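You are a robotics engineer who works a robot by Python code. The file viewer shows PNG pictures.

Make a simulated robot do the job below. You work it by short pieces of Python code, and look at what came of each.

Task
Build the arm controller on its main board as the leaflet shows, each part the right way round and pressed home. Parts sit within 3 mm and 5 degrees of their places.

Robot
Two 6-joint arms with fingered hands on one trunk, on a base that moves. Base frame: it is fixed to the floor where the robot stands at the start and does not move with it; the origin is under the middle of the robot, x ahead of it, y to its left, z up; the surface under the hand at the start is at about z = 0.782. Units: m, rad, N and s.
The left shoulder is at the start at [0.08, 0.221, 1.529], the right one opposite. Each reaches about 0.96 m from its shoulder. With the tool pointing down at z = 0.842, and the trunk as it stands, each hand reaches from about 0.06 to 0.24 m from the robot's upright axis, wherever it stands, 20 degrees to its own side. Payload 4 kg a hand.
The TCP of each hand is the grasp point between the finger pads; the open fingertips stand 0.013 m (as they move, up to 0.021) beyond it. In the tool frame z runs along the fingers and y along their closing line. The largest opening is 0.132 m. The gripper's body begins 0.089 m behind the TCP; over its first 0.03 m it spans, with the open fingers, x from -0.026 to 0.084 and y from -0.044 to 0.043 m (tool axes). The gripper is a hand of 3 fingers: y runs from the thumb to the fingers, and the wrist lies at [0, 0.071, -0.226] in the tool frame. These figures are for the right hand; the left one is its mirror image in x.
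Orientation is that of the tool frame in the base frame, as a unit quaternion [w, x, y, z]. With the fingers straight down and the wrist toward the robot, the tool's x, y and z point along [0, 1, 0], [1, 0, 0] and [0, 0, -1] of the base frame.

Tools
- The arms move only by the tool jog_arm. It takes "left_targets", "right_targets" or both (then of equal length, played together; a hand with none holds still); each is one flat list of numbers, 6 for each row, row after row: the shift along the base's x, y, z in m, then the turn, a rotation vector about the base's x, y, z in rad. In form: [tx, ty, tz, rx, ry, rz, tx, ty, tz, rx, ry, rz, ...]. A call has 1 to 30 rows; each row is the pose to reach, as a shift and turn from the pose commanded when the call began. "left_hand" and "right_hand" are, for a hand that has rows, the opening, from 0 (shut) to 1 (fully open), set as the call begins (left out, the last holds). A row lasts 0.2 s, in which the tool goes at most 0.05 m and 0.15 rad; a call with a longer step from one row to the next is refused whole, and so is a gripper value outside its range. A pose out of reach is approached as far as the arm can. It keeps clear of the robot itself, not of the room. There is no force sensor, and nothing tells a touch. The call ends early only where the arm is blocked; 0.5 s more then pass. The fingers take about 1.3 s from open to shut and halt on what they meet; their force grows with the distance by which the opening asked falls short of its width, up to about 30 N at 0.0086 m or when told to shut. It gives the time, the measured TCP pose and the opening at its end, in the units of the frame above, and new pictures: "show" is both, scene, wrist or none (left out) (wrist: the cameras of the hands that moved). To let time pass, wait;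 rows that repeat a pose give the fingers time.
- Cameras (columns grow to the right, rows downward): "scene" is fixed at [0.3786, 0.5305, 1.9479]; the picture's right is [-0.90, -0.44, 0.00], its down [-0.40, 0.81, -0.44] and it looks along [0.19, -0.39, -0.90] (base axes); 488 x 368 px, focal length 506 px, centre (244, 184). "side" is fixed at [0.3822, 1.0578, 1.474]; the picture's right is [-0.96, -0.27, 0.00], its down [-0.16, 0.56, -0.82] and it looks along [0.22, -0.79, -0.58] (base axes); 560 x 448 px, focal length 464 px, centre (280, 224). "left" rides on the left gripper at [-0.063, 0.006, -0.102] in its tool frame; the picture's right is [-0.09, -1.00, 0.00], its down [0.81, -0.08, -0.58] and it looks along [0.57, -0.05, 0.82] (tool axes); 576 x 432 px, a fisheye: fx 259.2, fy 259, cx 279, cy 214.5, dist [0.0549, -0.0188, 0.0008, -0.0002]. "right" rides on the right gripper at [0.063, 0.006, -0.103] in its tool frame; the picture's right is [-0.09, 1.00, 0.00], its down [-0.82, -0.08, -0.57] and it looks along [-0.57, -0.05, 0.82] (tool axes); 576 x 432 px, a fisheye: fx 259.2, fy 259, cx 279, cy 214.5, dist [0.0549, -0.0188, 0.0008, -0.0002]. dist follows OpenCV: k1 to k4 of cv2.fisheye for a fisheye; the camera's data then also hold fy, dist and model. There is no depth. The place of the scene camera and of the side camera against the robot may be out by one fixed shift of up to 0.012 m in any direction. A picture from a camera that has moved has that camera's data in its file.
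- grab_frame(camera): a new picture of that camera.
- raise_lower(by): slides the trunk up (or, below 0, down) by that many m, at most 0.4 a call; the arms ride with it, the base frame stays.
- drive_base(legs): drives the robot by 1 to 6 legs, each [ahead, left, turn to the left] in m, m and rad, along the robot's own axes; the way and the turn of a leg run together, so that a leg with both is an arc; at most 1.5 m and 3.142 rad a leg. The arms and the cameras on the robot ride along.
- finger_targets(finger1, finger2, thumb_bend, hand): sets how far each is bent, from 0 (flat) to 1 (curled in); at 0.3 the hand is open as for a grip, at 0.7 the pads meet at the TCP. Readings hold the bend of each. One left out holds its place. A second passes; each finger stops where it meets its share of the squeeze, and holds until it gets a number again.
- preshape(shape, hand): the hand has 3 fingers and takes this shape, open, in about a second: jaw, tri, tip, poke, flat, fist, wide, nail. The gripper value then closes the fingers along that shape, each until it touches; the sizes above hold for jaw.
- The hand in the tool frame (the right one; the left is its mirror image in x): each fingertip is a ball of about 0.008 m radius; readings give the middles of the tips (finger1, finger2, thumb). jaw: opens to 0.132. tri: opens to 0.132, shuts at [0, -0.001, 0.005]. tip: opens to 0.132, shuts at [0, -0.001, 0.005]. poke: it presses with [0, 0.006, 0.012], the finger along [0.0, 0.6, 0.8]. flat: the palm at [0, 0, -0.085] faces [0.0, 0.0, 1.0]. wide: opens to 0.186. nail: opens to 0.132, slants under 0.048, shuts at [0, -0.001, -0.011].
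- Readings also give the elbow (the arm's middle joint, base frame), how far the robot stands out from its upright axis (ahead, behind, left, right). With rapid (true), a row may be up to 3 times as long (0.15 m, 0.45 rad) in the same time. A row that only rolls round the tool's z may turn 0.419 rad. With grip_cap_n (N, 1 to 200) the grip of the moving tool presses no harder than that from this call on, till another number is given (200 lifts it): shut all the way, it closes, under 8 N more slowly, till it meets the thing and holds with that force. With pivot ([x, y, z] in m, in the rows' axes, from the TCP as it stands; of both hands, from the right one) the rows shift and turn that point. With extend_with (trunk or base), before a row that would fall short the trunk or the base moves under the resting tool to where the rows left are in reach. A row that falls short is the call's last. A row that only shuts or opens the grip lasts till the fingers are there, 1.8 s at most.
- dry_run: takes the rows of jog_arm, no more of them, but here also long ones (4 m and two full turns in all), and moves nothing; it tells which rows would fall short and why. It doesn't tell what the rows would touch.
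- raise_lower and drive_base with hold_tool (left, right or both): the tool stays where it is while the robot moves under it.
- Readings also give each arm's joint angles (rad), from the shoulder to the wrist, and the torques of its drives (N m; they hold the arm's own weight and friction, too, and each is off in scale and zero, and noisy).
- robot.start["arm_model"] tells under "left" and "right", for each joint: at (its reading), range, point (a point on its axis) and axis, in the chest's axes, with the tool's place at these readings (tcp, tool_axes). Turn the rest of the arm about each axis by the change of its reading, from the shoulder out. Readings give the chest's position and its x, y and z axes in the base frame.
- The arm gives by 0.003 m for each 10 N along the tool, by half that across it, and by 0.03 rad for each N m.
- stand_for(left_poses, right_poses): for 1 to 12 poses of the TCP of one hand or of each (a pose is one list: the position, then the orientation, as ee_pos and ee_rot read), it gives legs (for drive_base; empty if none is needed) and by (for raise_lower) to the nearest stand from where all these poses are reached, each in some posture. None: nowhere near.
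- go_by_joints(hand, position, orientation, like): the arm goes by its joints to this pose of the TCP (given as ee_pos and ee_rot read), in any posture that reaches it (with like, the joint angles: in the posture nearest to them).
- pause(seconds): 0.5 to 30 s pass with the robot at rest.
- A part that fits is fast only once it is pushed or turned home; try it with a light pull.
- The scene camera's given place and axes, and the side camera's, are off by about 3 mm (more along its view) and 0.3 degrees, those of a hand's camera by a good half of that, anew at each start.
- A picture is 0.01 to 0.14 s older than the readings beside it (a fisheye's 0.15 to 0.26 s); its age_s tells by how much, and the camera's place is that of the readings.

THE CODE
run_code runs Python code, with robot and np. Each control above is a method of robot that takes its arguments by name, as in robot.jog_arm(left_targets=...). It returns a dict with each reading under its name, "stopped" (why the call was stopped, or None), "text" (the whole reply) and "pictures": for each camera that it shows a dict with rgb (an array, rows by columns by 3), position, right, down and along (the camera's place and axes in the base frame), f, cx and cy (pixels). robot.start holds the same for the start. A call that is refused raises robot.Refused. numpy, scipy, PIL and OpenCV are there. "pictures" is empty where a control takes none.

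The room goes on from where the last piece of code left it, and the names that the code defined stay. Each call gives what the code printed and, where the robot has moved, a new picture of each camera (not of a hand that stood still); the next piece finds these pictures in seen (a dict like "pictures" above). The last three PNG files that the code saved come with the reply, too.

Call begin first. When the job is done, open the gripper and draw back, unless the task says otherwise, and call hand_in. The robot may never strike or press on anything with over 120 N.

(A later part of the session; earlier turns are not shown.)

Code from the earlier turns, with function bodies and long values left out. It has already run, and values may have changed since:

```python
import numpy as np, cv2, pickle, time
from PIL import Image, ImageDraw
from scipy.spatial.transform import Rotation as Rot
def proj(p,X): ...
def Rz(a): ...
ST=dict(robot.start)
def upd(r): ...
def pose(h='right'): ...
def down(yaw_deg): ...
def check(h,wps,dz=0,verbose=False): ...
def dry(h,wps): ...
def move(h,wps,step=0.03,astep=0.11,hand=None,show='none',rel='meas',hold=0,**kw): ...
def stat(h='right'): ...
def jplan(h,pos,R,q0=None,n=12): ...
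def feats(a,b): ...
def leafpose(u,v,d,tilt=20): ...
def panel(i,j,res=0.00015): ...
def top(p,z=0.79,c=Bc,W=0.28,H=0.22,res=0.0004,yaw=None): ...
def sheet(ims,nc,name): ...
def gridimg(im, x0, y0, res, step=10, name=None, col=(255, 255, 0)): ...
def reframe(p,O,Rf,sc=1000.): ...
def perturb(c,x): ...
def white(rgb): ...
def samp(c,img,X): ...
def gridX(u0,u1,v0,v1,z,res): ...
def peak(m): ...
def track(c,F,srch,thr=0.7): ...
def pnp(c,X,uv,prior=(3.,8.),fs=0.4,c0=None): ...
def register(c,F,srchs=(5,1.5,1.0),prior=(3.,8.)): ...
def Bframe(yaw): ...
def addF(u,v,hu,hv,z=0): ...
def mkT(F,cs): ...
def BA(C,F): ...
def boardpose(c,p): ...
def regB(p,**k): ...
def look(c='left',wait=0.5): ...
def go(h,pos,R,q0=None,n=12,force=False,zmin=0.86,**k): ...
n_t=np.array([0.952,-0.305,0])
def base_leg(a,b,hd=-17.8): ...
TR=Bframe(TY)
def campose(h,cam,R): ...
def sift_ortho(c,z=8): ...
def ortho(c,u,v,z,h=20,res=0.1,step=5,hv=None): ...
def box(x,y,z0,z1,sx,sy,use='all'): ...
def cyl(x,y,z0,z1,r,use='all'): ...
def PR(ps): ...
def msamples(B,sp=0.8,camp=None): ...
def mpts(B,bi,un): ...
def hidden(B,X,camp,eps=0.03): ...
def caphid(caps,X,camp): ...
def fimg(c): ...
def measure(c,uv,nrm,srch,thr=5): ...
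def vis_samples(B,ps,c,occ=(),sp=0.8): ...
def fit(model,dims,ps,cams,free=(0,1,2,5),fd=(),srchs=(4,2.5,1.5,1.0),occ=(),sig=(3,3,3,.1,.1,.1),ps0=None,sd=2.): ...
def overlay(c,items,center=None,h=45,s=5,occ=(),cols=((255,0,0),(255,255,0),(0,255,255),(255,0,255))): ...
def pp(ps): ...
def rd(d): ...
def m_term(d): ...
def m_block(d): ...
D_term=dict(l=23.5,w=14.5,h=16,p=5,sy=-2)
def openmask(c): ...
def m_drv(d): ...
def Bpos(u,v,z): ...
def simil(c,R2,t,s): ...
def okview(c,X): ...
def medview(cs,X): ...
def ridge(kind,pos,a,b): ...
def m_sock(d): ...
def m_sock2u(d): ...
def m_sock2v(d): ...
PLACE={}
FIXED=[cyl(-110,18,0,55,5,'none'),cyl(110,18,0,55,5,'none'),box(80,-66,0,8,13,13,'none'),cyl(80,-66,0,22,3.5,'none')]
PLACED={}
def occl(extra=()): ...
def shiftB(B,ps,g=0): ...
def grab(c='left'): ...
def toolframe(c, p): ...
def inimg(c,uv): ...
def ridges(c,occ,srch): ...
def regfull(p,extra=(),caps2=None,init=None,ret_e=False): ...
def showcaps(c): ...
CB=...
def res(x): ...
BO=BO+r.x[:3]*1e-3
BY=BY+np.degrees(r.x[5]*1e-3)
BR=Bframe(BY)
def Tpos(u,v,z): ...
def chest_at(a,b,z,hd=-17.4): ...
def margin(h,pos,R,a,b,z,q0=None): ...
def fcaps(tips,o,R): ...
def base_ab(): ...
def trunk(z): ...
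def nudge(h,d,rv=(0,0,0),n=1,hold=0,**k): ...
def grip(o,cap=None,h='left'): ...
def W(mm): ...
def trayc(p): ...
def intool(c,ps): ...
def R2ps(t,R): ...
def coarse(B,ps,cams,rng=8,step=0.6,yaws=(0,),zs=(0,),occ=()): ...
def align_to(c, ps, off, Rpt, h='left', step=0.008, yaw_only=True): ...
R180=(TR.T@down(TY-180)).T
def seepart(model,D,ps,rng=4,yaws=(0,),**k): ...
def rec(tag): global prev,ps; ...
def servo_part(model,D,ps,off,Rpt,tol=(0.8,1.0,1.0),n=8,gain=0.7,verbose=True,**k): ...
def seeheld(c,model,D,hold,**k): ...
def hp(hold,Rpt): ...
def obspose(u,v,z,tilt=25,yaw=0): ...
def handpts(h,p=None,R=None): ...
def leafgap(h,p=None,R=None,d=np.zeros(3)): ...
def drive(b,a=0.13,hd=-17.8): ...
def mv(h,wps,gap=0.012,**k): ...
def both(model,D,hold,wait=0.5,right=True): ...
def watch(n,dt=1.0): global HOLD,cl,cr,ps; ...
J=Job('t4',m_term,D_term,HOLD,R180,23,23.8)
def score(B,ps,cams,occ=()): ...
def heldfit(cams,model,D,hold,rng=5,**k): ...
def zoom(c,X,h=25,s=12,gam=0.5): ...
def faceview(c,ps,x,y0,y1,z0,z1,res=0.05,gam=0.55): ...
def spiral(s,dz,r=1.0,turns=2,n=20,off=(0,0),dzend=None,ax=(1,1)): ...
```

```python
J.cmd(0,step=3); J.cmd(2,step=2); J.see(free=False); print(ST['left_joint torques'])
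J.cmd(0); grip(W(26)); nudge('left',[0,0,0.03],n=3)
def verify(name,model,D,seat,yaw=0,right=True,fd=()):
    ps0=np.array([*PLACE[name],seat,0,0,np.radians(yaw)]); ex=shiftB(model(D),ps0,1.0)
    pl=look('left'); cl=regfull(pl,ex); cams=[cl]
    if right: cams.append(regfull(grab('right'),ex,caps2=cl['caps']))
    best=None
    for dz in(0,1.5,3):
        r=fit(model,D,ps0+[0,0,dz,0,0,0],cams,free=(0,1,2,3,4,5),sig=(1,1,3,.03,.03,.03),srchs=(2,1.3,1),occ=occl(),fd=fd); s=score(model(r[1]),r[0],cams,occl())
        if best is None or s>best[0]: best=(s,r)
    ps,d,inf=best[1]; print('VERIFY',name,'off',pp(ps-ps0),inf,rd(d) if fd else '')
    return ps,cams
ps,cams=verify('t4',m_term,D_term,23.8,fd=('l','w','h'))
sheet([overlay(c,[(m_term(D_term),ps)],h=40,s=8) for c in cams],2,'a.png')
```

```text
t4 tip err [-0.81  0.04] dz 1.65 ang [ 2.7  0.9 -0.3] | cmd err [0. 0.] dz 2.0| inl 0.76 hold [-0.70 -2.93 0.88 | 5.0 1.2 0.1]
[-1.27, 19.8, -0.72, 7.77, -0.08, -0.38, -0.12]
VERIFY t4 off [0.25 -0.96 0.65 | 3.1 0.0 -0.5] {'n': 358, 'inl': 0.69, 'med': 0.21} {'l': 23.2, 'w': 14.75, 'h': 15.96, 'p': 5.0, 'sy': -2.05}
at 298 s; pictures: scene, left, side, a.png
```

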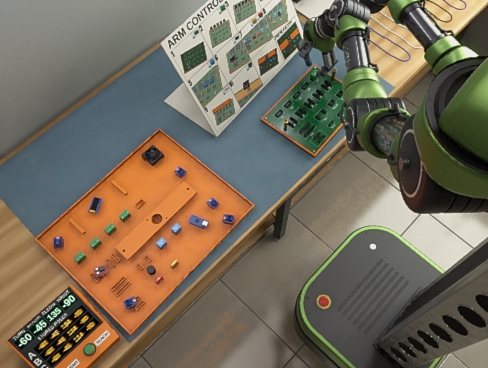

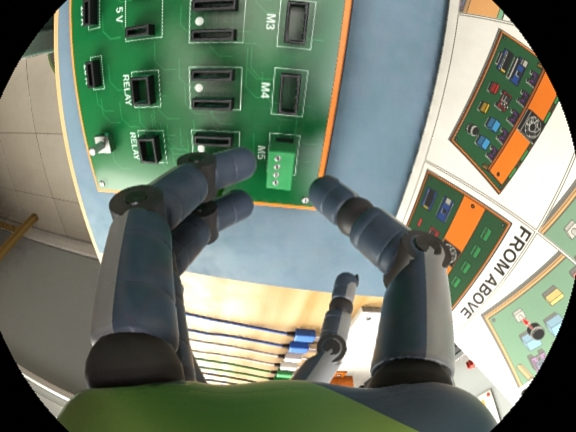

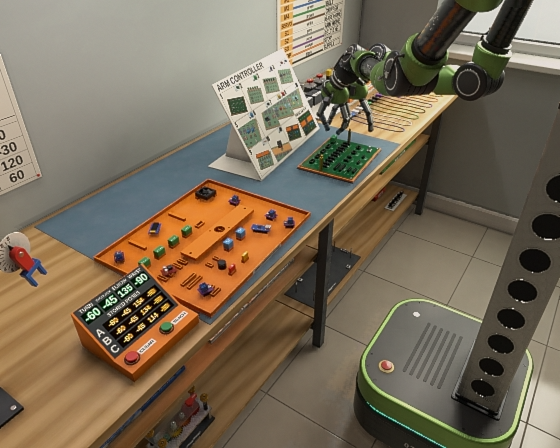

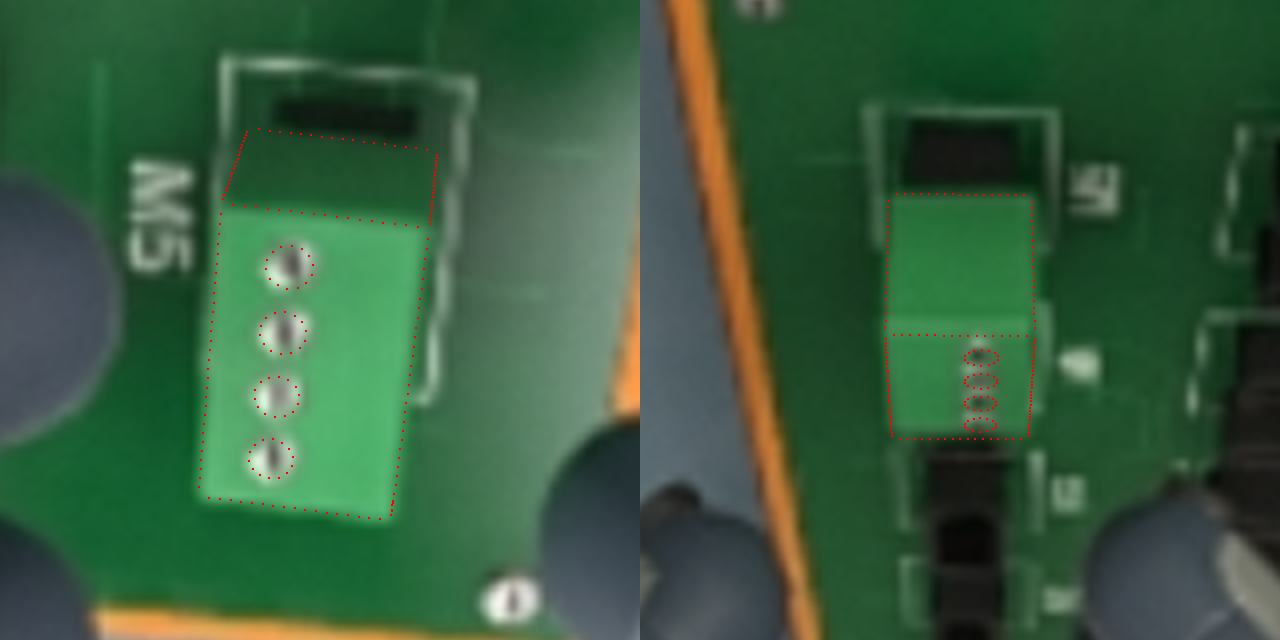

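```python
nudge('left',[0,0,0.035],n=2)
r=upd(robot.preshape(shape='poke',hand='left')); print(r['left_fingertips'],r['left_bend'],r['left_grip_width'])
pl=look('left'); pr=grab('right'); sheet([pl['rgb'],pr['rgb']],2,'a.png')
```

```text
[[-0.012, 0.0125, -0.0209], [0.012, 0.0143, -0.0201], [0.0001, 0.0261, -0.0138]] [0.75, 0.74, 0.74] 0.0
at 301 s; pictures: scene, left, side, a.png
```

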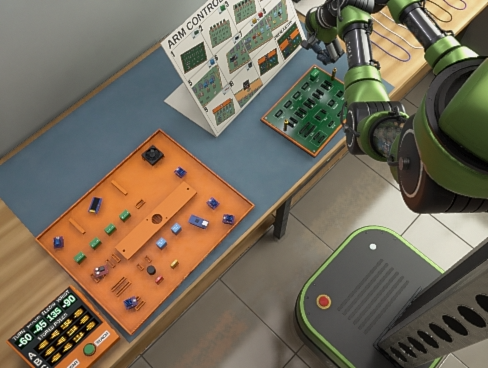

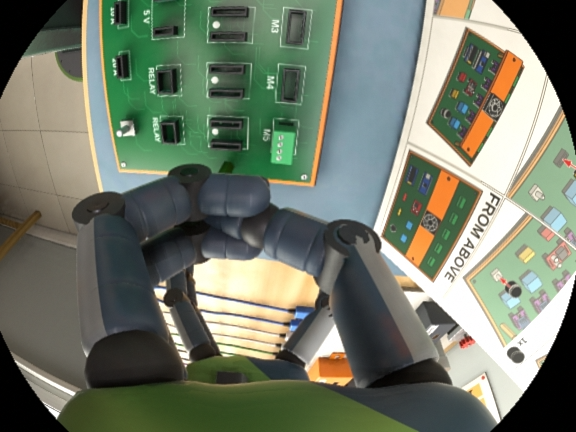

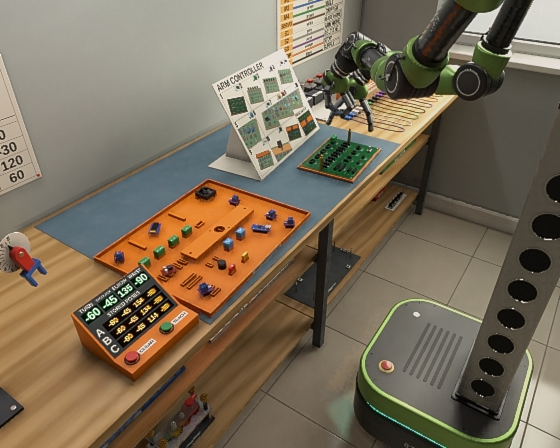

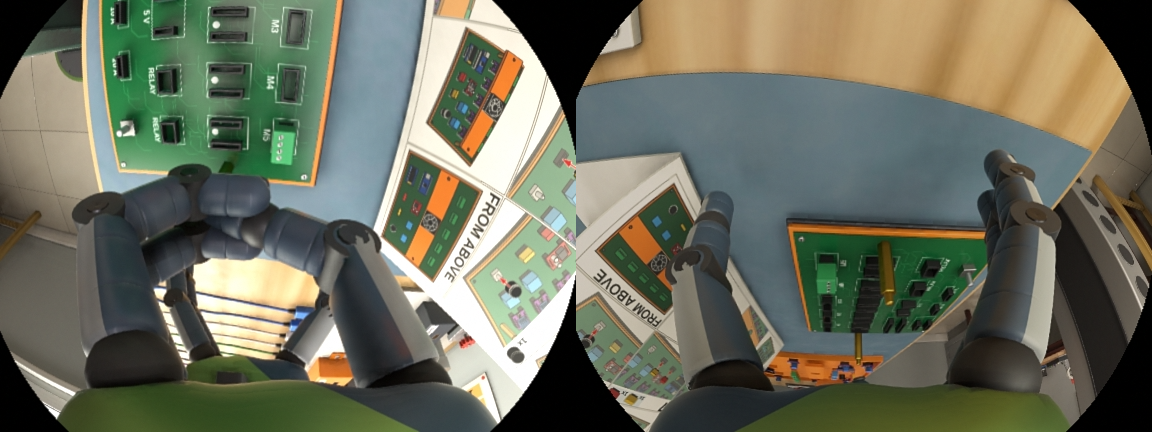

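```python
print(ST['left_fingertips'],ST['left_bend'])
r=upd(robot.pause(seconds=2)); print(r['left_fingertips'],r['left_bend'],r['left_shape'])
ims=[look('left')['rgb']]
r=grip(1); print(r['left_fingertips'],r['left_bend'],r['left_shape'])
r=upd(robot.pause(seconds=1)); print(r['left_fingertips'],r['left_bend'],r['left_shape']); ims.append(look('left')['rgb'])
sheet(ims,2,'a.png')
```

```text
[[-0.0133, 0.0139, -0.0225], [0.011, 0.0149, -0.022], [-0.0004, 0.0262, -0.0142]] [0.75, 0.74, 0.76]
[[-0.0133, 0.0139, -0.0225], [0.011, 0.0149, -0.022], [-0.0004, 0.0262, -0.0142]] [0.75, 0.74, 0.76] poke
[[-0.0133, 0.0139, -0.0225], [0.011, 0.0149, -0.022], [-0.0004, 0.0262, -0.0142]] [0.75, 0.74, 0.76] poke
[[-0.0133, 0.0139, -0.0225], [0.011, 0.0149, -0.022], [-0.0004, 0.0262, -0.0142]] [0.75, 0.74, 0.76] poke
at 306 s; pictures: scene, side, a.png
```

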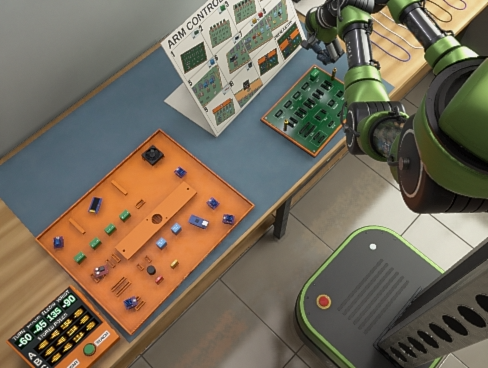

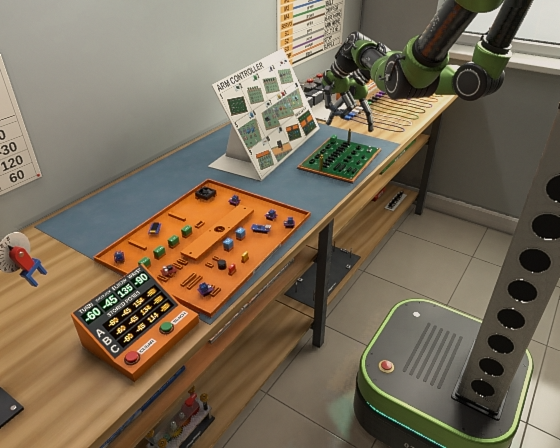

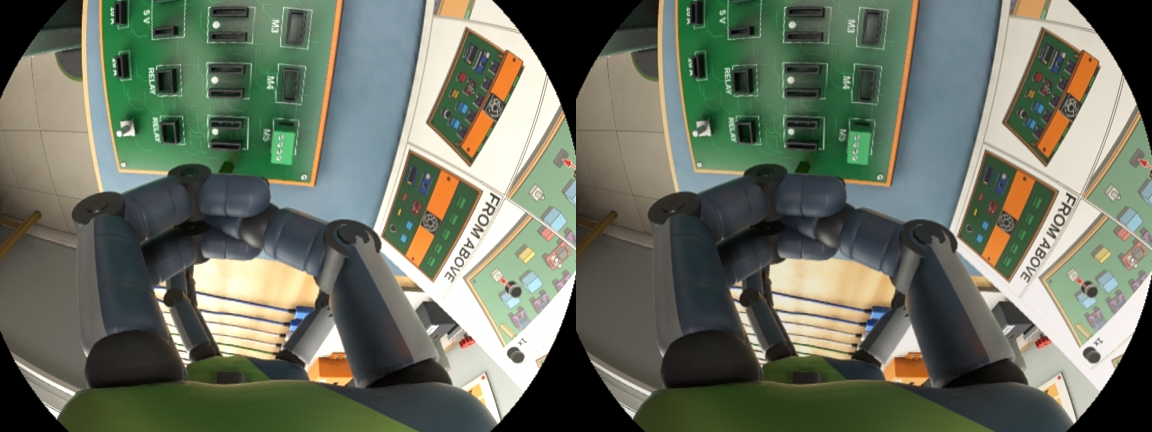

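```python
def ft(r): print(r['left_shape'],r['left_bend'],(np.array(r['left_fingertips'])*1000).round(1).tolist())
nudge('left',BR@np.array([-0.02,-0.02,0.015]),n=2)
ft(upd(robot.preshape(shape='jaw',hand='left'))); ft(upd(robot.pause(seconds=0.5)))
ft(upd(robot.preshape(shape='poke',hand='left'))); ft(upd(robot.pause(seconds=1))); ims=[look('left')['rgb']]
ft(upd(robot.preshape(shape='jaw',hand='left')))
ft(upd(robot.finger_targets(finger1=1,finger2=1,thumb_bend=0.3,hand='left')));ft(upd(robot.pause(seconds=1))); 
ft(upd(robot.finger_targets(thumb_bend=0.62,hand='left')));ft(upd(robot.pause(seconds=1))); ims.append(look('left')['rgb'])
sheet(ims,2,'a.png')
```

```text
jaw [0.32, 0.31, 0.3] [[-12.4, 71.0, 5.7], [12.1, 72.0, 6.6], [-0.2, -67.8, 6.5]]
jaw [0.3, 0.3, 0.3] [[-11.3, 74.0, 4.7], [12.1, 73.3, 5.2], [0.2, -74.9, 4.3]]
poke [0.74, 0.75, 0.7] [[-11.6, 12.7, -20.1], [11.9, 12.8, -20.1], [-0.1, 26.0, -12.2]]
poke [0.75, 0.75, 0.77] [[-12.2, 13.8, -22.4], [12.0, 13.9, -22.8], [0.0, 26.6, -15.3]]
jaw [0.31, 0.33, 0.3] [[-11.7, 72.9, 5.0], [12.3, 68.8, 6.7], [0.1, -67.9, 7.6]]
fingers [0.76, 0.78, 0.28] [[-12.0, -5.7, 0.7], [12.3, -7.5, -1.5], [-0.1, -75.1, 2.9]]
fingers [0.9, 0.91, 0.28] [[-12.0, -21.9, -23.9], [11.6, -21.6, -26.0], [-0.1, -75.1, 2.9]]
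fingers [1.0, 1.0, 0.62] [[-11.7, -21.8, -43.2], [12.1, -21.4, -43.7], [0.3, -23.0, 3.9]]
fingers [1.0, 1.0, 0.61] [[-11.7, -21.8, -43.2], [12.1, -21.4, -43.7], [0.3, -23.0, 3.9]]
at 317 s; pictures: scene, left, side, a.png
```

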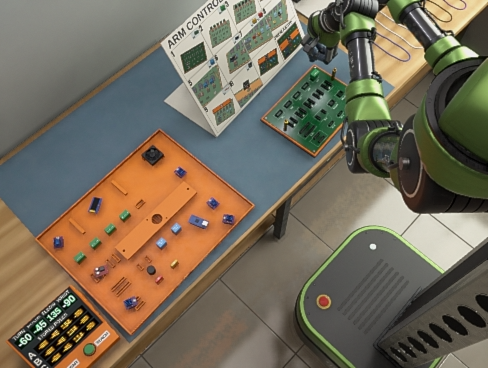

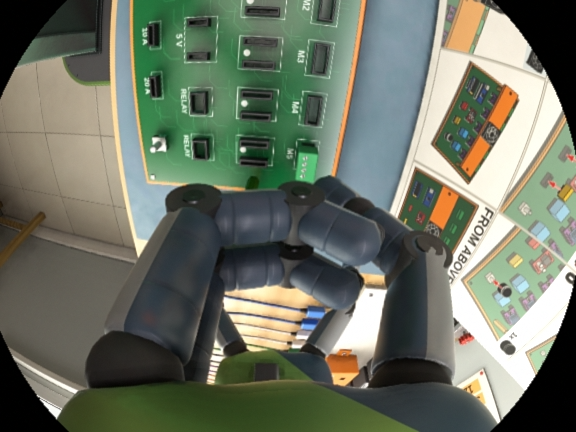

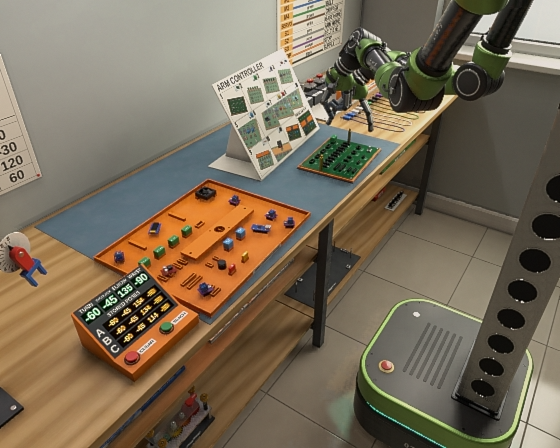

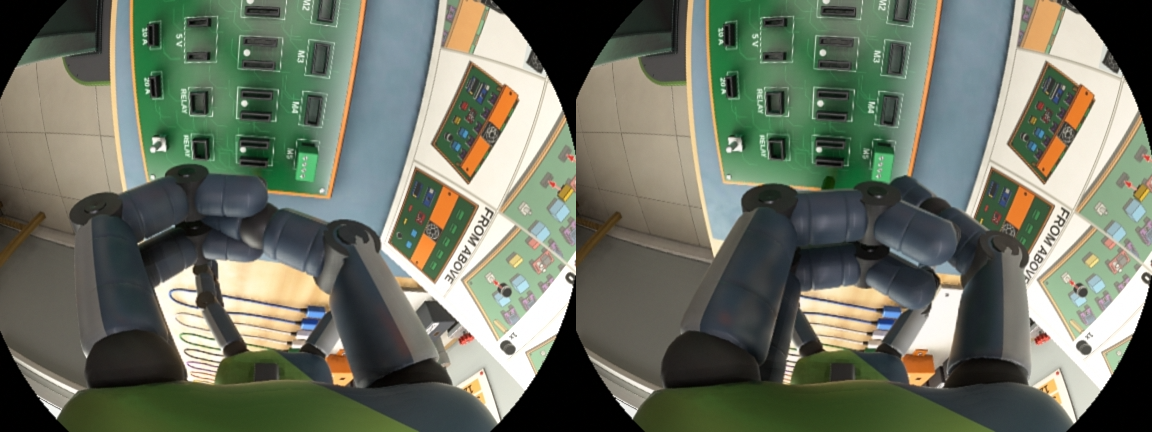

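```python
ft(upd(robot.finger_targets(thumb_bend=0.58,hand='left'))); ft(upd(robot.pause(seconds=0.5)))
def thumb_at(c):
    o,R=toolframe(c,c['raw']); return o+R@(c['raw']['tips'][2]*1000)
mv('left',[(pose('left')[0],down(BY-180))])
tgt=np.array([80,62.1-1.0,23.8+11])
ex=shiftB(m_term(D_term),np.array([80,62.1,23.8,0,0,0]),1.0)
for dz in (25,8,4):
    c=regfull(look('left'),ex); t=thumb_at(c); print(t.round(1),c['info'])
    d=tgt+[0,0,dz]-t; nudge('left',BR@d/1000,n=int(np.linalg.norm(d)/8)+1)
ims=[]
for i in range(5):
    c=regfull(look('left'),ex); cr=regfull(grab('right'),ex,caps2=c['caps']); t=thumb_at(c); print(t.round(1),toolframe(c,c['raw'])[0].round(1),ST['left_joint torques'],ST['left_bend'])
    ims.append(zoom(cr,[80,62,26],25,7,0.7))
    if i<4: nudge('left',[0,0,-0.004],n=3)
sheet(ims,5,'a.png')
```

```text
fingers [1.0, 1.0, 0.57] [[-11.7, -21.8, -43.2], [12.1, -21.4, -43.7], [0.1, -30.9, 4.1]]
fingers [1.0, 1.0, 0.57] [[-11.7, -21.8, -43.2], [12.1, -21.4, -43.7], [0.1, -30.9, 4.1]]
[ 61.8  73.6 102.9] np 12 nl 596 ne 561 med 0.14
[81.1 59.4 57. ] np 11 nl 480 ne 454 med 0.15
[78.3 63.6 44. ] np 10 nl 481 ne 452 med 0.15
[79.7 60.4 38.2] [79.7 29.5 42.3] [0.37, 18.4, -0.85, 7.74, -0.55, 0.14, -0.05] [1.0, 1.0, 0.57]
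[79.8 60.2 38.4] [79.4 29.7 42.8] [-0.24, 16.16, -0.83, 6.36, -0.18, 0.19, 0.09] [1.0, 1.0, 0.58]
[79.7 62.  37.6] [80.  29.8 38. ] [1.13, 16.48, -0.74, 6.03, -0.18, 0.26, 0.02] [1.0, 1.0, 0.51]
[80.1 61.4 36.5] [79.6 30.1 38.5] [-0.44, 10.13, -0.69, 2.11, 0.86, 0.24, 0.23] [1.0, 1.0, 0.56]
[80.5 60.3 35.6] [80.3 30.4 37.6] [-1.35, 7.49, -0.77, -0.09, 1.65, 0.38, 0.41] [1.0, 1.0, 0.56]
at 331 s; pictures: scene, left, side, a.png
```

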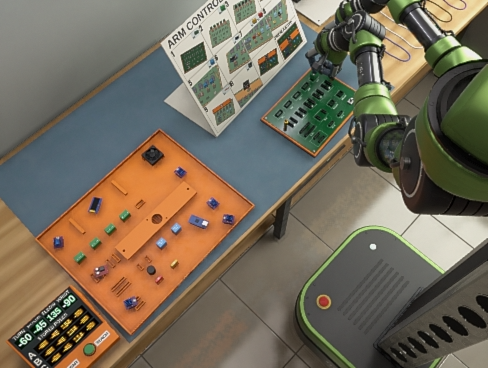

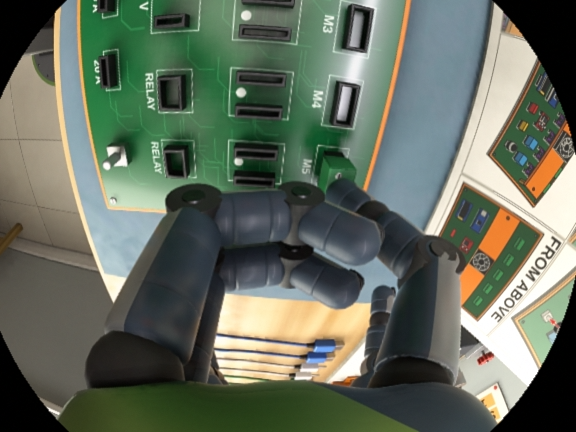

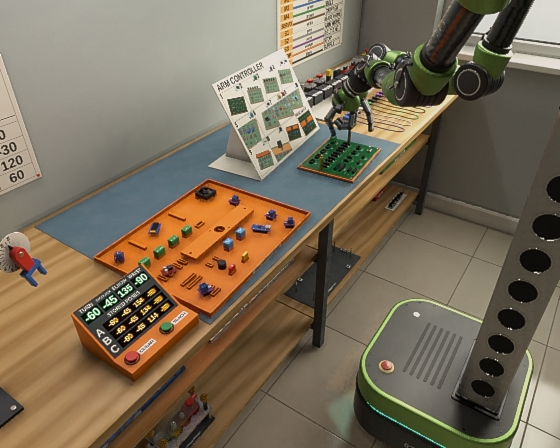

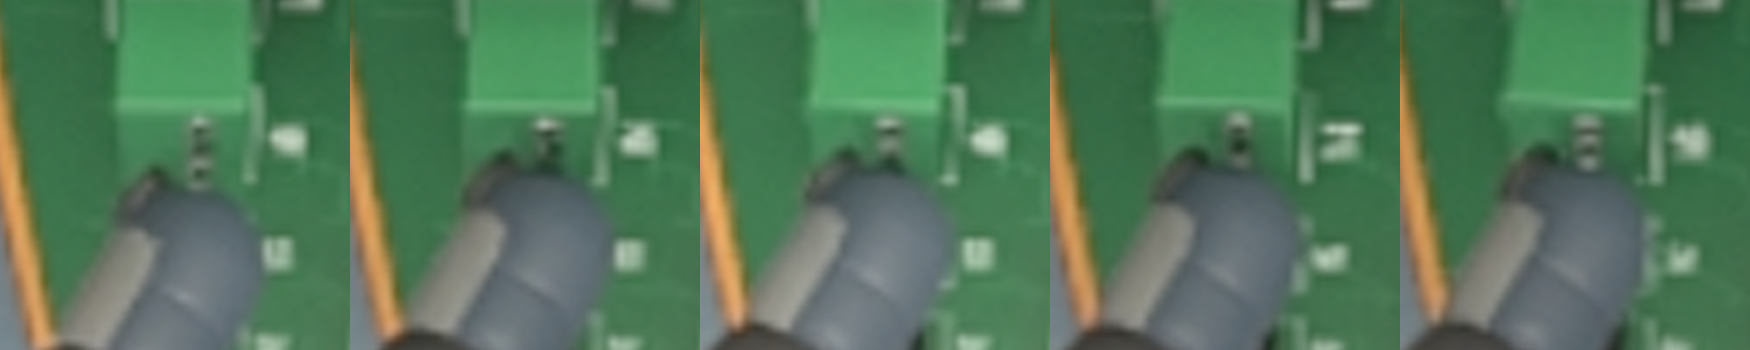

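```python
nudge('left',[0,0,-0.006],n=4,hold=2); print(ST['left_joint torques'],ST['left_bend'])
nudge('left',[0,0,0.05],n=5)
ps,cams=verify('t4',m_term,D_term,23.8,fd=('l','w','h'))
sheet([overlay(c,[(m_term(D_term),ps)],h=40,s=8) for c in cams],2,'a.png')
```

```text
[-1.75, 2.69, -0.67, -3.58, 2.48, 0.21, 0.48] [1.0, 1.0, 0.56]
VERIFY t4 off [0.14 0.01 0.40 | -0.2 -1.3 -0.4] {'n': 445, 'inl': 0.88, 'med': 0.16} {'l': 22.83, 'w': 14.63, 'h': 16.31, 'p': 5.0, 'sy': -2.05}
at 334 s; pictures: scene, left, side, a.png
```

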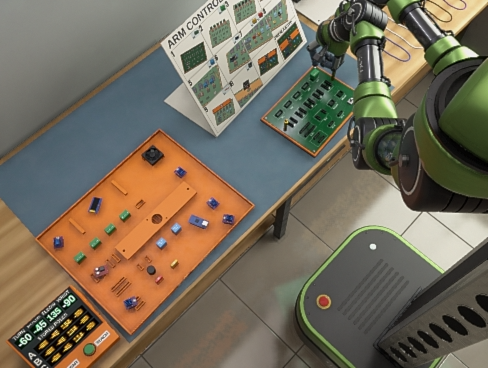

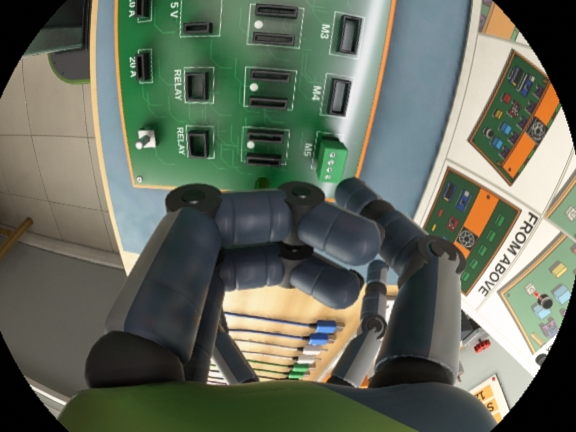

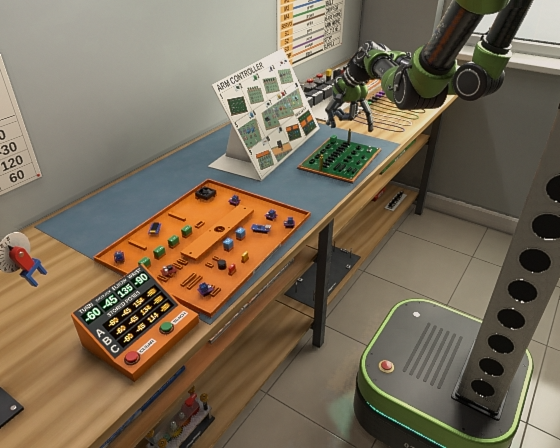

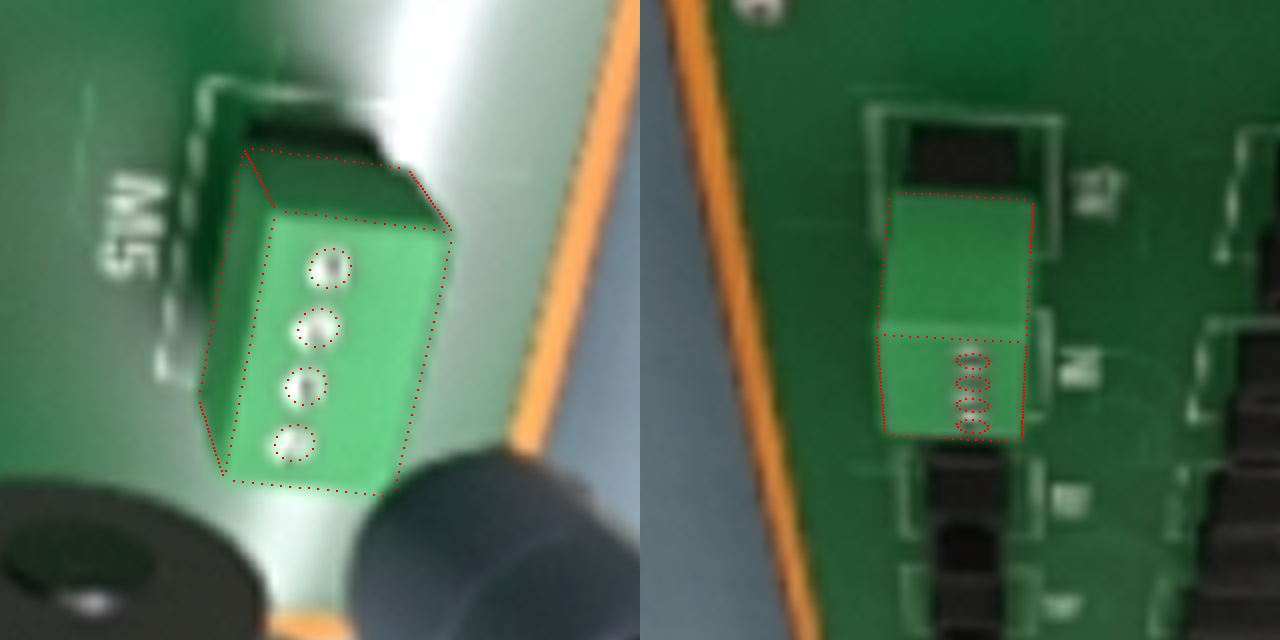

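```python
D_term.update(l=23,w=14.4,h=16.1)
upd(robot.preshape(shape='jaw',hand='left')); grip(W(28))
def tool_to(tgt,ex=(),n=3,tol=1.0,R=None,step=8):
    for i in range(n):
        c=regfull(look('left'),ex); o,Rt=toolframe(c,c['raw']); d=np.array(tgt)-o
        if np.abs(d).max()<tol: break
        rv=np.zeros(3) if R is None else Rot.from_matrix(R@Rt.T).as_rotvec()
        nudge('left',BR@d/1000*(1 if np.abs(d).max()>3 else 0.7),BR@rv,n=int(max(np.linalg.norm(d)/step,np.linalg.norm(rv)/0.1))+1)
    return c
ex=shiftB(m_term(D_term),np.array([80,62.1,24,0,0,0]),1.0)
tool_to((80,62,50),ex,2,R=R180); c=tool_to((80,62,25),ex,4)
grip(0,3); upd(robot.pause(seconds=1)); print(ST['left_grip_width'],ST['left_joint torques'])
ps,cams=verify('t4',m_term,D_term,24.1); print(toolframe(cams[0],cams[0]['raw'])[0].round(1))
for i in range(2):
    nudge('left',[0,0,0.002],n=2); ps,cams=verify('t4',m_term,D_term,24.1); print(toolframe(cams[0],cams[0]['raw'])[0].round(1),ST['left_joint torques'])
sheet([overlay(c,[(m_term(D_term),ps)],h=40,s=8) for c in cams],2,'a.png')
```

```text
0.0119 [0.19, 20.24, -0.73, 7.74, -0.53, 0.11, -0.04]
VERIFY t4 off [0.13 -0.21 -0.13 | -0.3 -1.5 -0.6] {'n': 291, 'inl': 0.81, 'med': 0.18} 
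[80.6 62.4 25.3]
VERIFY t4 off [0.15 -0.26 0.17 | 0.8 -0.2 -0.4] {'n': 308, 'inl': 0.81, 'med': 0.21} 
[80.7 61.3 25.8] [0.39, 21.09, -0.81, 8.62, -0.73, -0.1, -0.15]
VERIFY t4 off [0.05 -0.31 0.11 | 0.3 -0.6 -0.1] {'n': 291, 'inl': 0.81, 'med': 0.21} 
[79.5 62.3 25.8] [0.28, 20.96, -0.76, 8.4, -0.65, -0.09, -0.13]
at 347 s; pictures: scene, left, side, a.png
```

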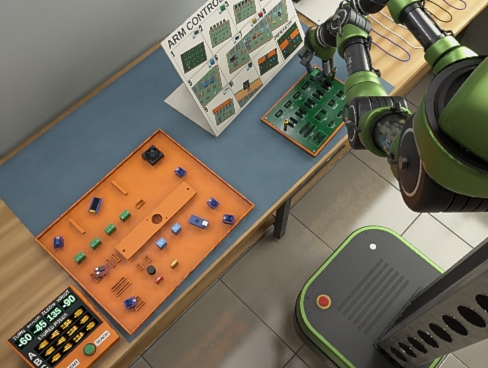

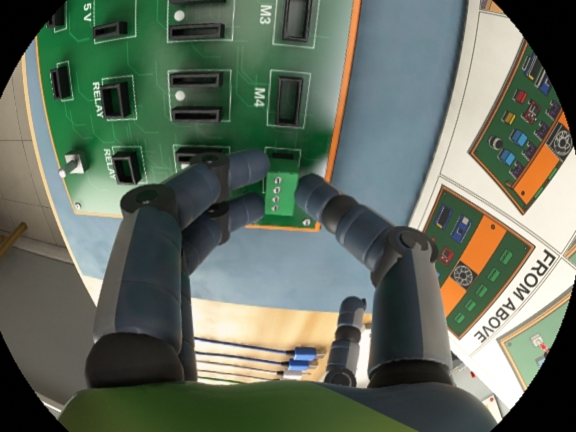

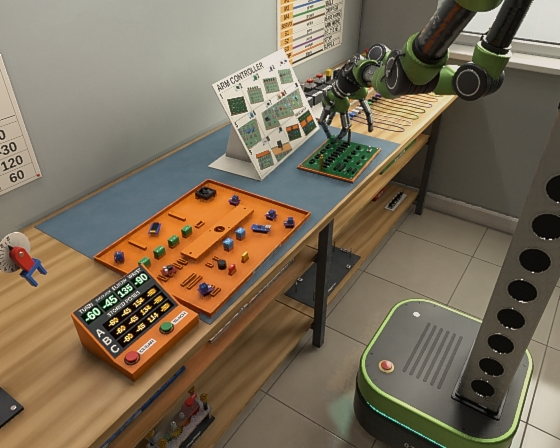

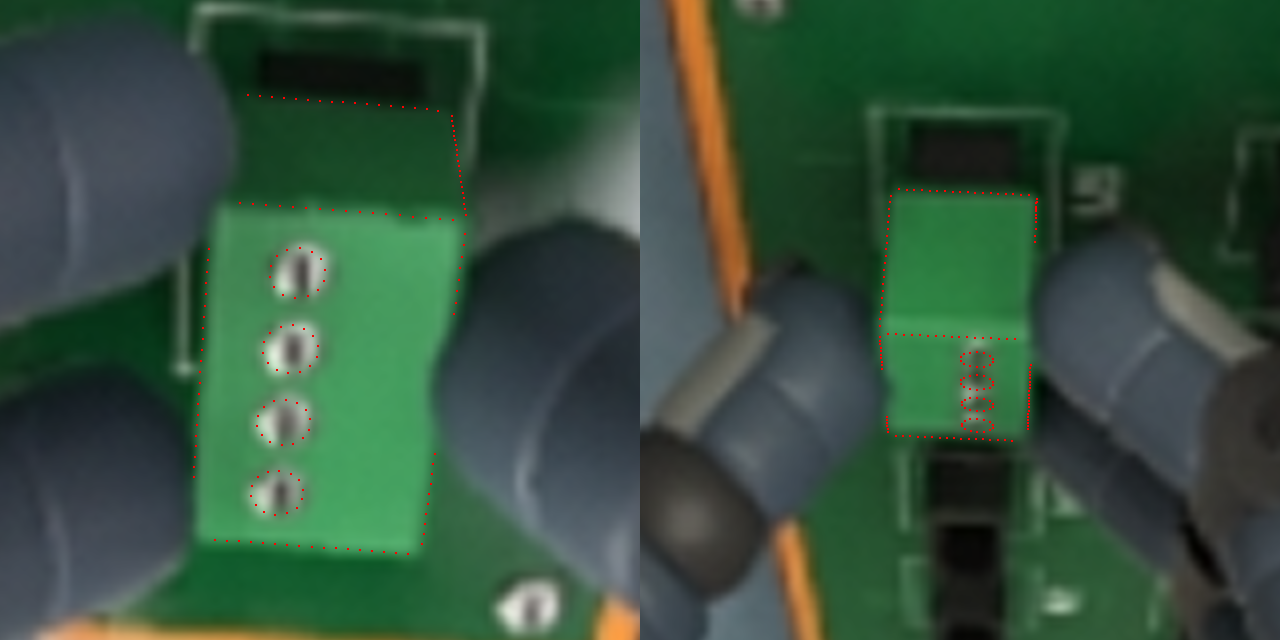

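```python
nudge('left',[0,0,-0.004],n=2); grip(W(28),200); nudge('left',[0,0,0.035],n=3)
ps,cams=verify('t4',m_term,D_term,24.1)
PLACED['t4']=shiftB(m_term(D_term)[:1],np.array([*PLACE['t4'],24.1,0,0,0]))
def m_post(d): return [cyl(0,0,0,d['h'],d['r']),cyl(0,0,d['h'],d['h']+d['ph'],d['pr'])]
ims=[]
for u in(-110,110):
    cs=[c for c in CB if inimg(c,proj(c,[[u,18,52]]))[0] and not caphid(c['caps'],np.array([[u,18,52.]]),c['position'])[0] and np.linalg.norm(c['position']-[u,18,50])<200]
    best=None
    for h in(42,45,48,51):
        r=fit(m_post,dict(h=h,r=4.3,ph=6,pr=2.5),[u,18,0,0,0,0],cs,free=(0,1),fd=('h','r','ph','pr')); s=score(m_post(r[1]),r[0],cs)
        if best is None or s>best[0]: best=(s,r)
    ps,d,inf=best[1]; print(len(cs),pp(ps),rd(d),inf)
    ims+=[overlay(c,[(m_post(d),ps)],center=[u,18,48],h=25,s=7) for c in cs[:4]]
sheet(ims,4,'a.png')
```

```text
VERIFY t4 off [0.33 -0.23 -0.03 | -0.1 -1.4 -0.2] {'n': 370, 'inl': 0.8, 'med': 0.2} 
6 [-109.29 18.03 0.00 | 0.0 0.0 0.0] {'h': 41.55, 'r': 5.21, 'ph': 7.02, 'pr': 2.84} {'n': 1057, 'inl': 0.72, 'med': 0.27}
9 [108.85 17.88 0.00 | 0.0 0.0 0.0] {'h': 42.11, 'r': 4.87, 'ph': 7.42, 'pr': 2.82} {'n': 1759, 'inl': 0.77, 'med': 0.25}
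at 351 s; pictures: scene, left, side, a.png
```

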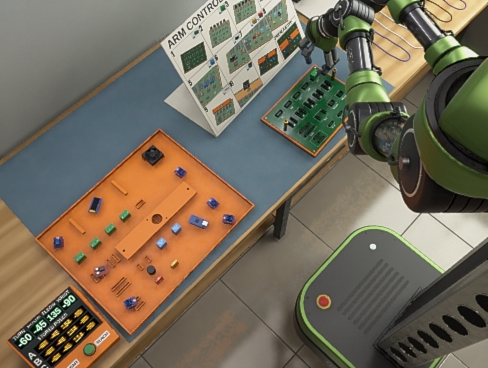

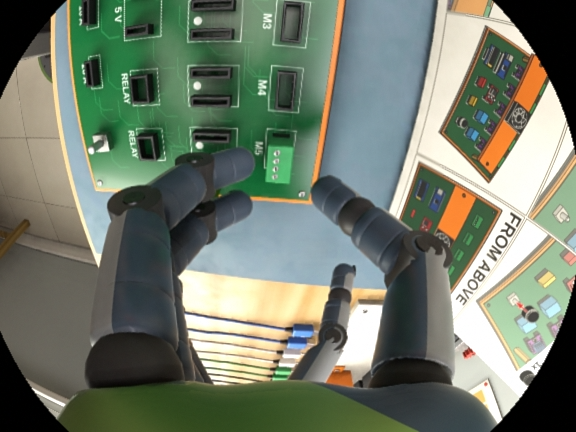

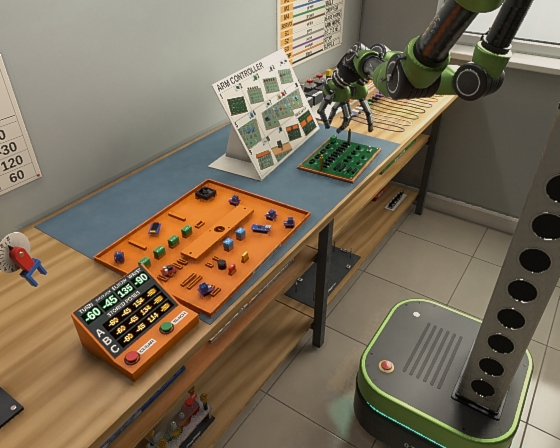

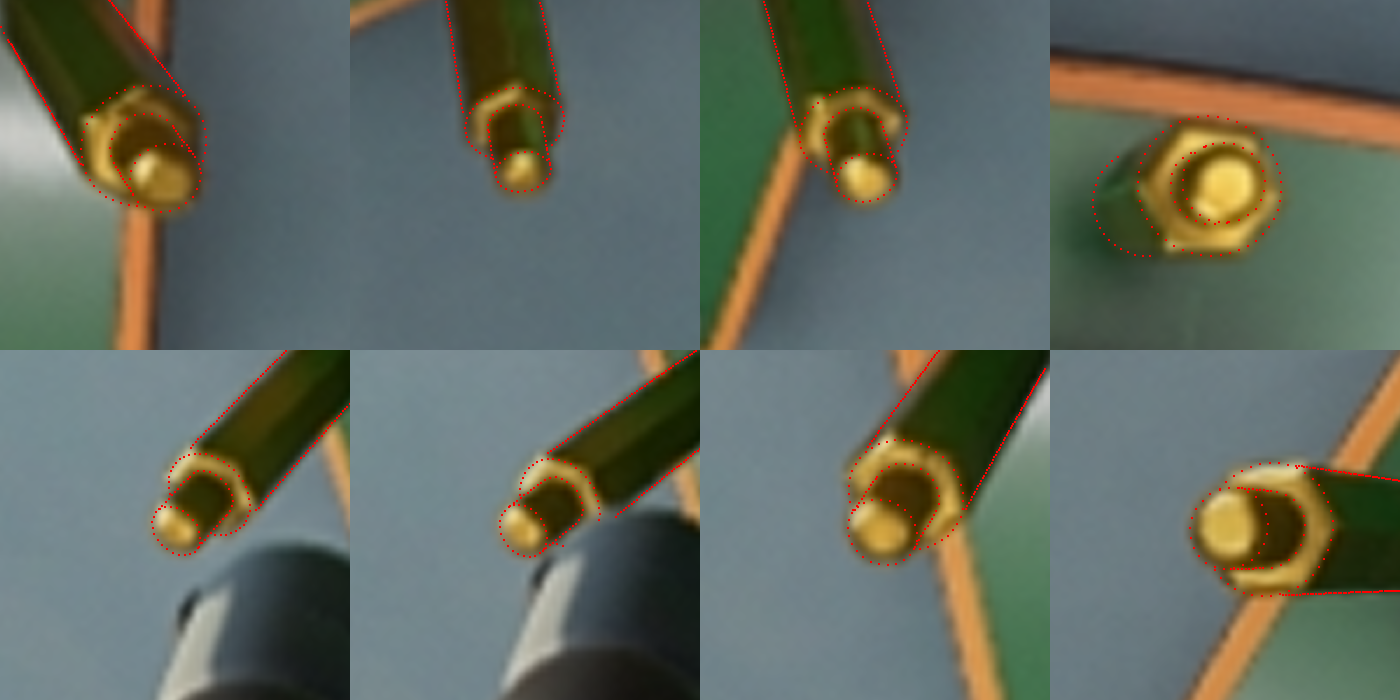

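```python
FIXED[0]=cyl(-109,18,0,50,5,'none'); FIXED[1]=cyl(109,18,0,50,5,'none')
lib13=r'''
def park(amax=0.66,z=0.905):
    for h in('right','left'):
        p,R=pose(h); w=[]
        if p[2]<z-0.008: p=p*[1,1,0]+[0,0,z]; w.append((p,R))
        if p@n_t>amax+0.01: p=p-n_t*(p@n_t-amax); w.append((p,R))
        if w: mv(h,w)
def observer(u,v,z=None):
    z=z or (115 if u>70 else 160)
    p,R=obspose(u+185,v-4,z,12 if u>70 else 14,10); pz=p*[1,1,0]+[0,0,max(p[2],0.90)]
    mv('right',[(pz,R),(p,R)])
def pick(model,D,ps,off,Rpt,width,yaw,hover=30,cap=200,tol=(0.8,1.2,1.0),yaws=(0,),rng=7,lift=0.026,**k):
    ps=np.array(ps,float); R=TR@PR(ps)@Rpt.T; tcp=Tpos(*ps[:3])-R@np.array(off)/1000
    mv('left',[(tcp*[1,1,0]+[0,0,0.90],R),(tcp+[0,0,hover/1000],R)],hand=W(width))
    c,ps,inf=seepart(model,D,ps,rng,yaws,**k); print('found',pp(ps),inf); assert inf['inl']>0.5
    c,ps=servo_part(model,D,ps,np.array(off)+[0,0,15],Rpt,tol=(1.5,1.5,3),n=3,verbose=False,**k)
    c,ps=servo_part(model,D,ps,off,Rpt,tol=tol,n=10,gain=0.55,verbose=False,**k); hold=intool(c,ps); print('before grip',hp(hold,Rpt))
    r=grip(0,cap); upd(robot.pause(seconds=0.5)); print('width',ST['left_grip_width'])
    nudge('left',[0,0,lift],n=6)
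    c=trayc(look()); ps2,d,inf=heldfit([c],model,D,hold,3,sig=(2,2,1,.06,.06,.06)); hold=intool(c,ps2); print('held',pp(ps2),hp(hold,Rpt),inf,ST['left_grip_width'])
    return hold,overlay(c,[(model(D),ps2)],h=50,s=5),ps2
def approach(J,b,dz=26):
    park(); drive(b); u,v=J.uv; observer(u,v)
    R=BR@Rz(J.yaw)@J.hold[1].T; tcp=Bpos(u,v,J.seat+dz)-R@J.hold[0]/1000
    mv('left',[(tcp*[1,1,0]+[0,0,0.90],R),(tcp,R)],step=0.02)
    J.est=None; J.n=0; J.see(rng=4)
def align(J,L=6):
    J.cmd(L+7,rot=0.9); J.n=0; J.see()
    for i in range(6):
        J.cmd(L+3.5+(i%2)*1.3,rot=0.5); J.see()
        if i>=1 and np.abs(J.est[:2]-J.uv).max()<0.3 and np.abs(J.ang).max()<2: break
def push(J,L=6,zmin=-9):
    J.cmd(L-2.5,step=1.0); J.see(free=False)
    if np.abs(J.err).max()>1.2: return False
    J.cmd(L-6.5,step=1.0); J.see(free=False)
    if np.abs(J.err).max()>1.2 or np.abs(J.ang).max()>6: return False
    J.cmd(L-10.5,step=1.0); J.see(free=False)
    if J.dz>L-1.6: return False
    z=L-10.5
    while z>zmin+0.1 or (J.dz>0.7 and z>-14):
        z=max(z-4.5,min(zmin,z-2)); J.cmd(z,step=1.2); J.see(free=False)
    return True
def release(J,width):
    J.cmd(-2.5,step=3); grip(W(width)); nudge('left',[0,0,0.035],n=4)
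'''
open('lib13.py','w').write(lib13); exec(lib13)
park(); drive(0.47)
hold,im,ps=pick(m_term,D_term,[-25.5,52.9,22.4,0,0,0],(0,0,0),R180,30,0)
Image.fromarray(im).save('a.png')
```

```text
base [  0.133   0.464 -16.96 ] None
found [-24.97 53.82 23.70 | 0.0 0.0 0.3] {'n': 224, 'inl': 0.91, 'med': 0.18}
before grip [-0.33 0.23 0.91 | 0.3 -0.1 -0.9]
width 0.012
held [-25.55 53.16 49.99 | 5.7 -0.8 0.3] [0.18 -0.73 0.68 | 6.1 -0.8 -0.2] {'n': 125, 'inl': 0.84, 'med': 0.21, 'sc': 0.81} 0.012
at 371 s; pictures: scene, right, left, side, a.png
```

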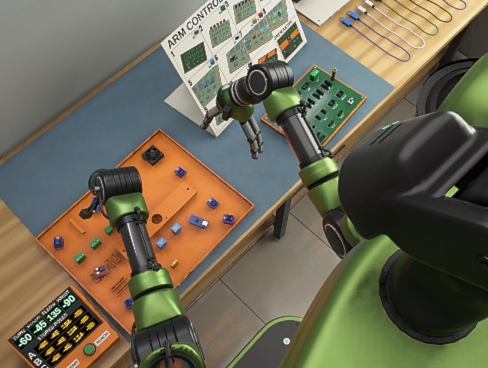

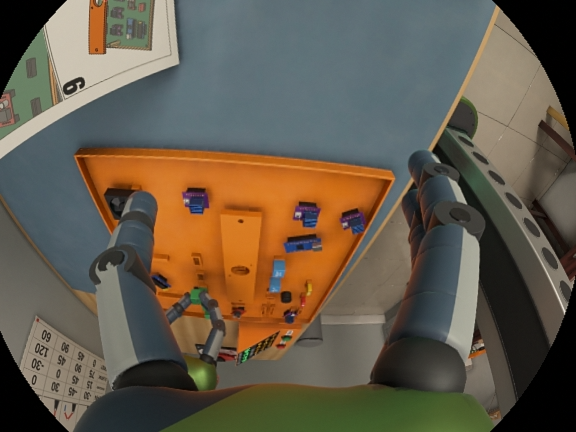

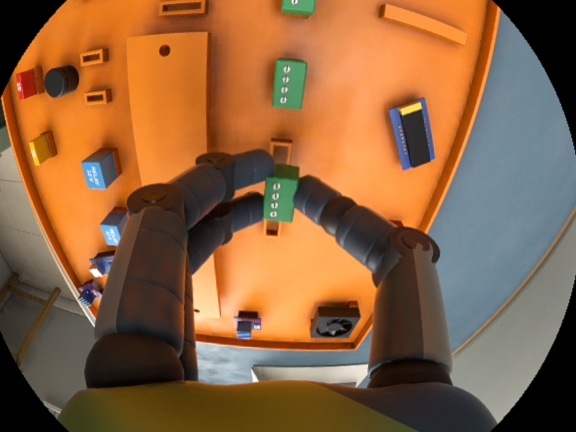

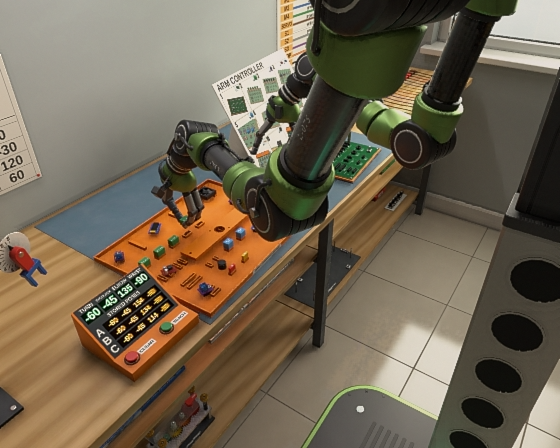

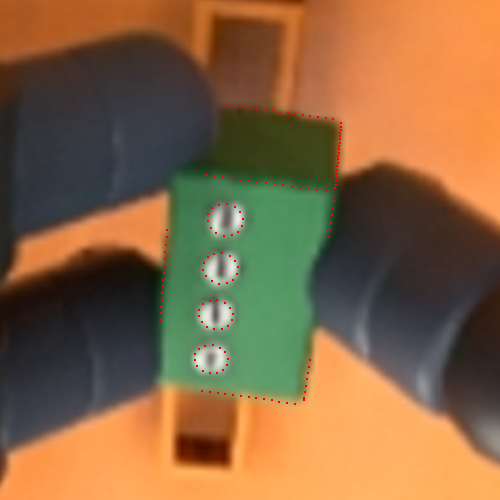

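```python
t0_=time.time()
J=Job('t3',m_term,D_term,hold,R180,22,24.1); approach(J,0.02); align(J); J.show('b.png',sc=6); ok=push(J); print(ok,time.time()-t0_); J.show(sc=6)
```

```text
base [  0.127   0.008 -18.105] None
  t3 tip err [1.92 0.03] dz 25.18 ang [-0.3 -1.7 -0.1] | cmd err [1.92 0.03] dz 25.2| inl 0.71 hold [1.77 1.06 -0.61 | 5.9 -2.4 -0.6]
  t3 tip err [-0.04  0.57] dz 13.93 ang [-5.4 -0.1  1. ] | cmd err [-0.04  0.57] dz 14.0| inl 0.72 hold [0.82 1.17 0.75 | 0.6 -2.6 0.4]
  t3 tip err [0.18 0.06] dz 8.41 ang [-4.3  3.1  0.8] | cmd err [0.09 0.03] dz 9.0| inl 0.70 hold [3.70 2.15 -0.43 | -1.0 0.6 0.8]
  t3 tip err [-0.08 -1.12] dz 10.98 ang [-3.1  0.1  0.6] | cmd err [-0.03 -0.37] dz 10.9| inl 0.77 hold [1.25 2.65 0.88 | -2.2 -0.7 1.1]
  t3 tip err [-0.84  0.22] dz 10.09 ang [-0.7  1.1  0.8] | cmd err [-0.25  0.06] dz 9.7| inl 0.76 hold [1.43 2.40 1.22 | -1.2 0.1 1.3]
  t3 tip err [0.63 0.32] dz 5.11 ang [ 2.2 -0.3  1.7] | cmd err [0. 0.] dz 3.5| inl 0.81 hold [2.30 0.67 -0.86 | 1.5 -1.2 2.2]
  t3 tip err [ 0.42 -0.2 ] dz 4.51 ang [ 0.3 -0.8  1.5] | cmd err [0. 0.] dz -0.5| inl 0.85 hold [1.78 2.66 0.74 | -0.2 -1.7 2.0]
  t3 tip err [0.08 0.37] dz -0.41 ang [2.  2.1 2.2] | cmd err [0. 0.] dz -4.5| inl 0.76 hold [2.66 2.22 1.20 | 1.4 1.4 2.8]
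  t3 tip err [0.45 0.23] dz 0.10 ang [ 1.6 -1.1  1.6] | cmd err [0. 0.] dz -9.0| inl 0.82 hold [2.45 1.27 0.28 | 0.7 -1.9 2.2]
True 90.48993110656738
at 393 s; pictures: scene, right, left, side, b.png, a.png
```

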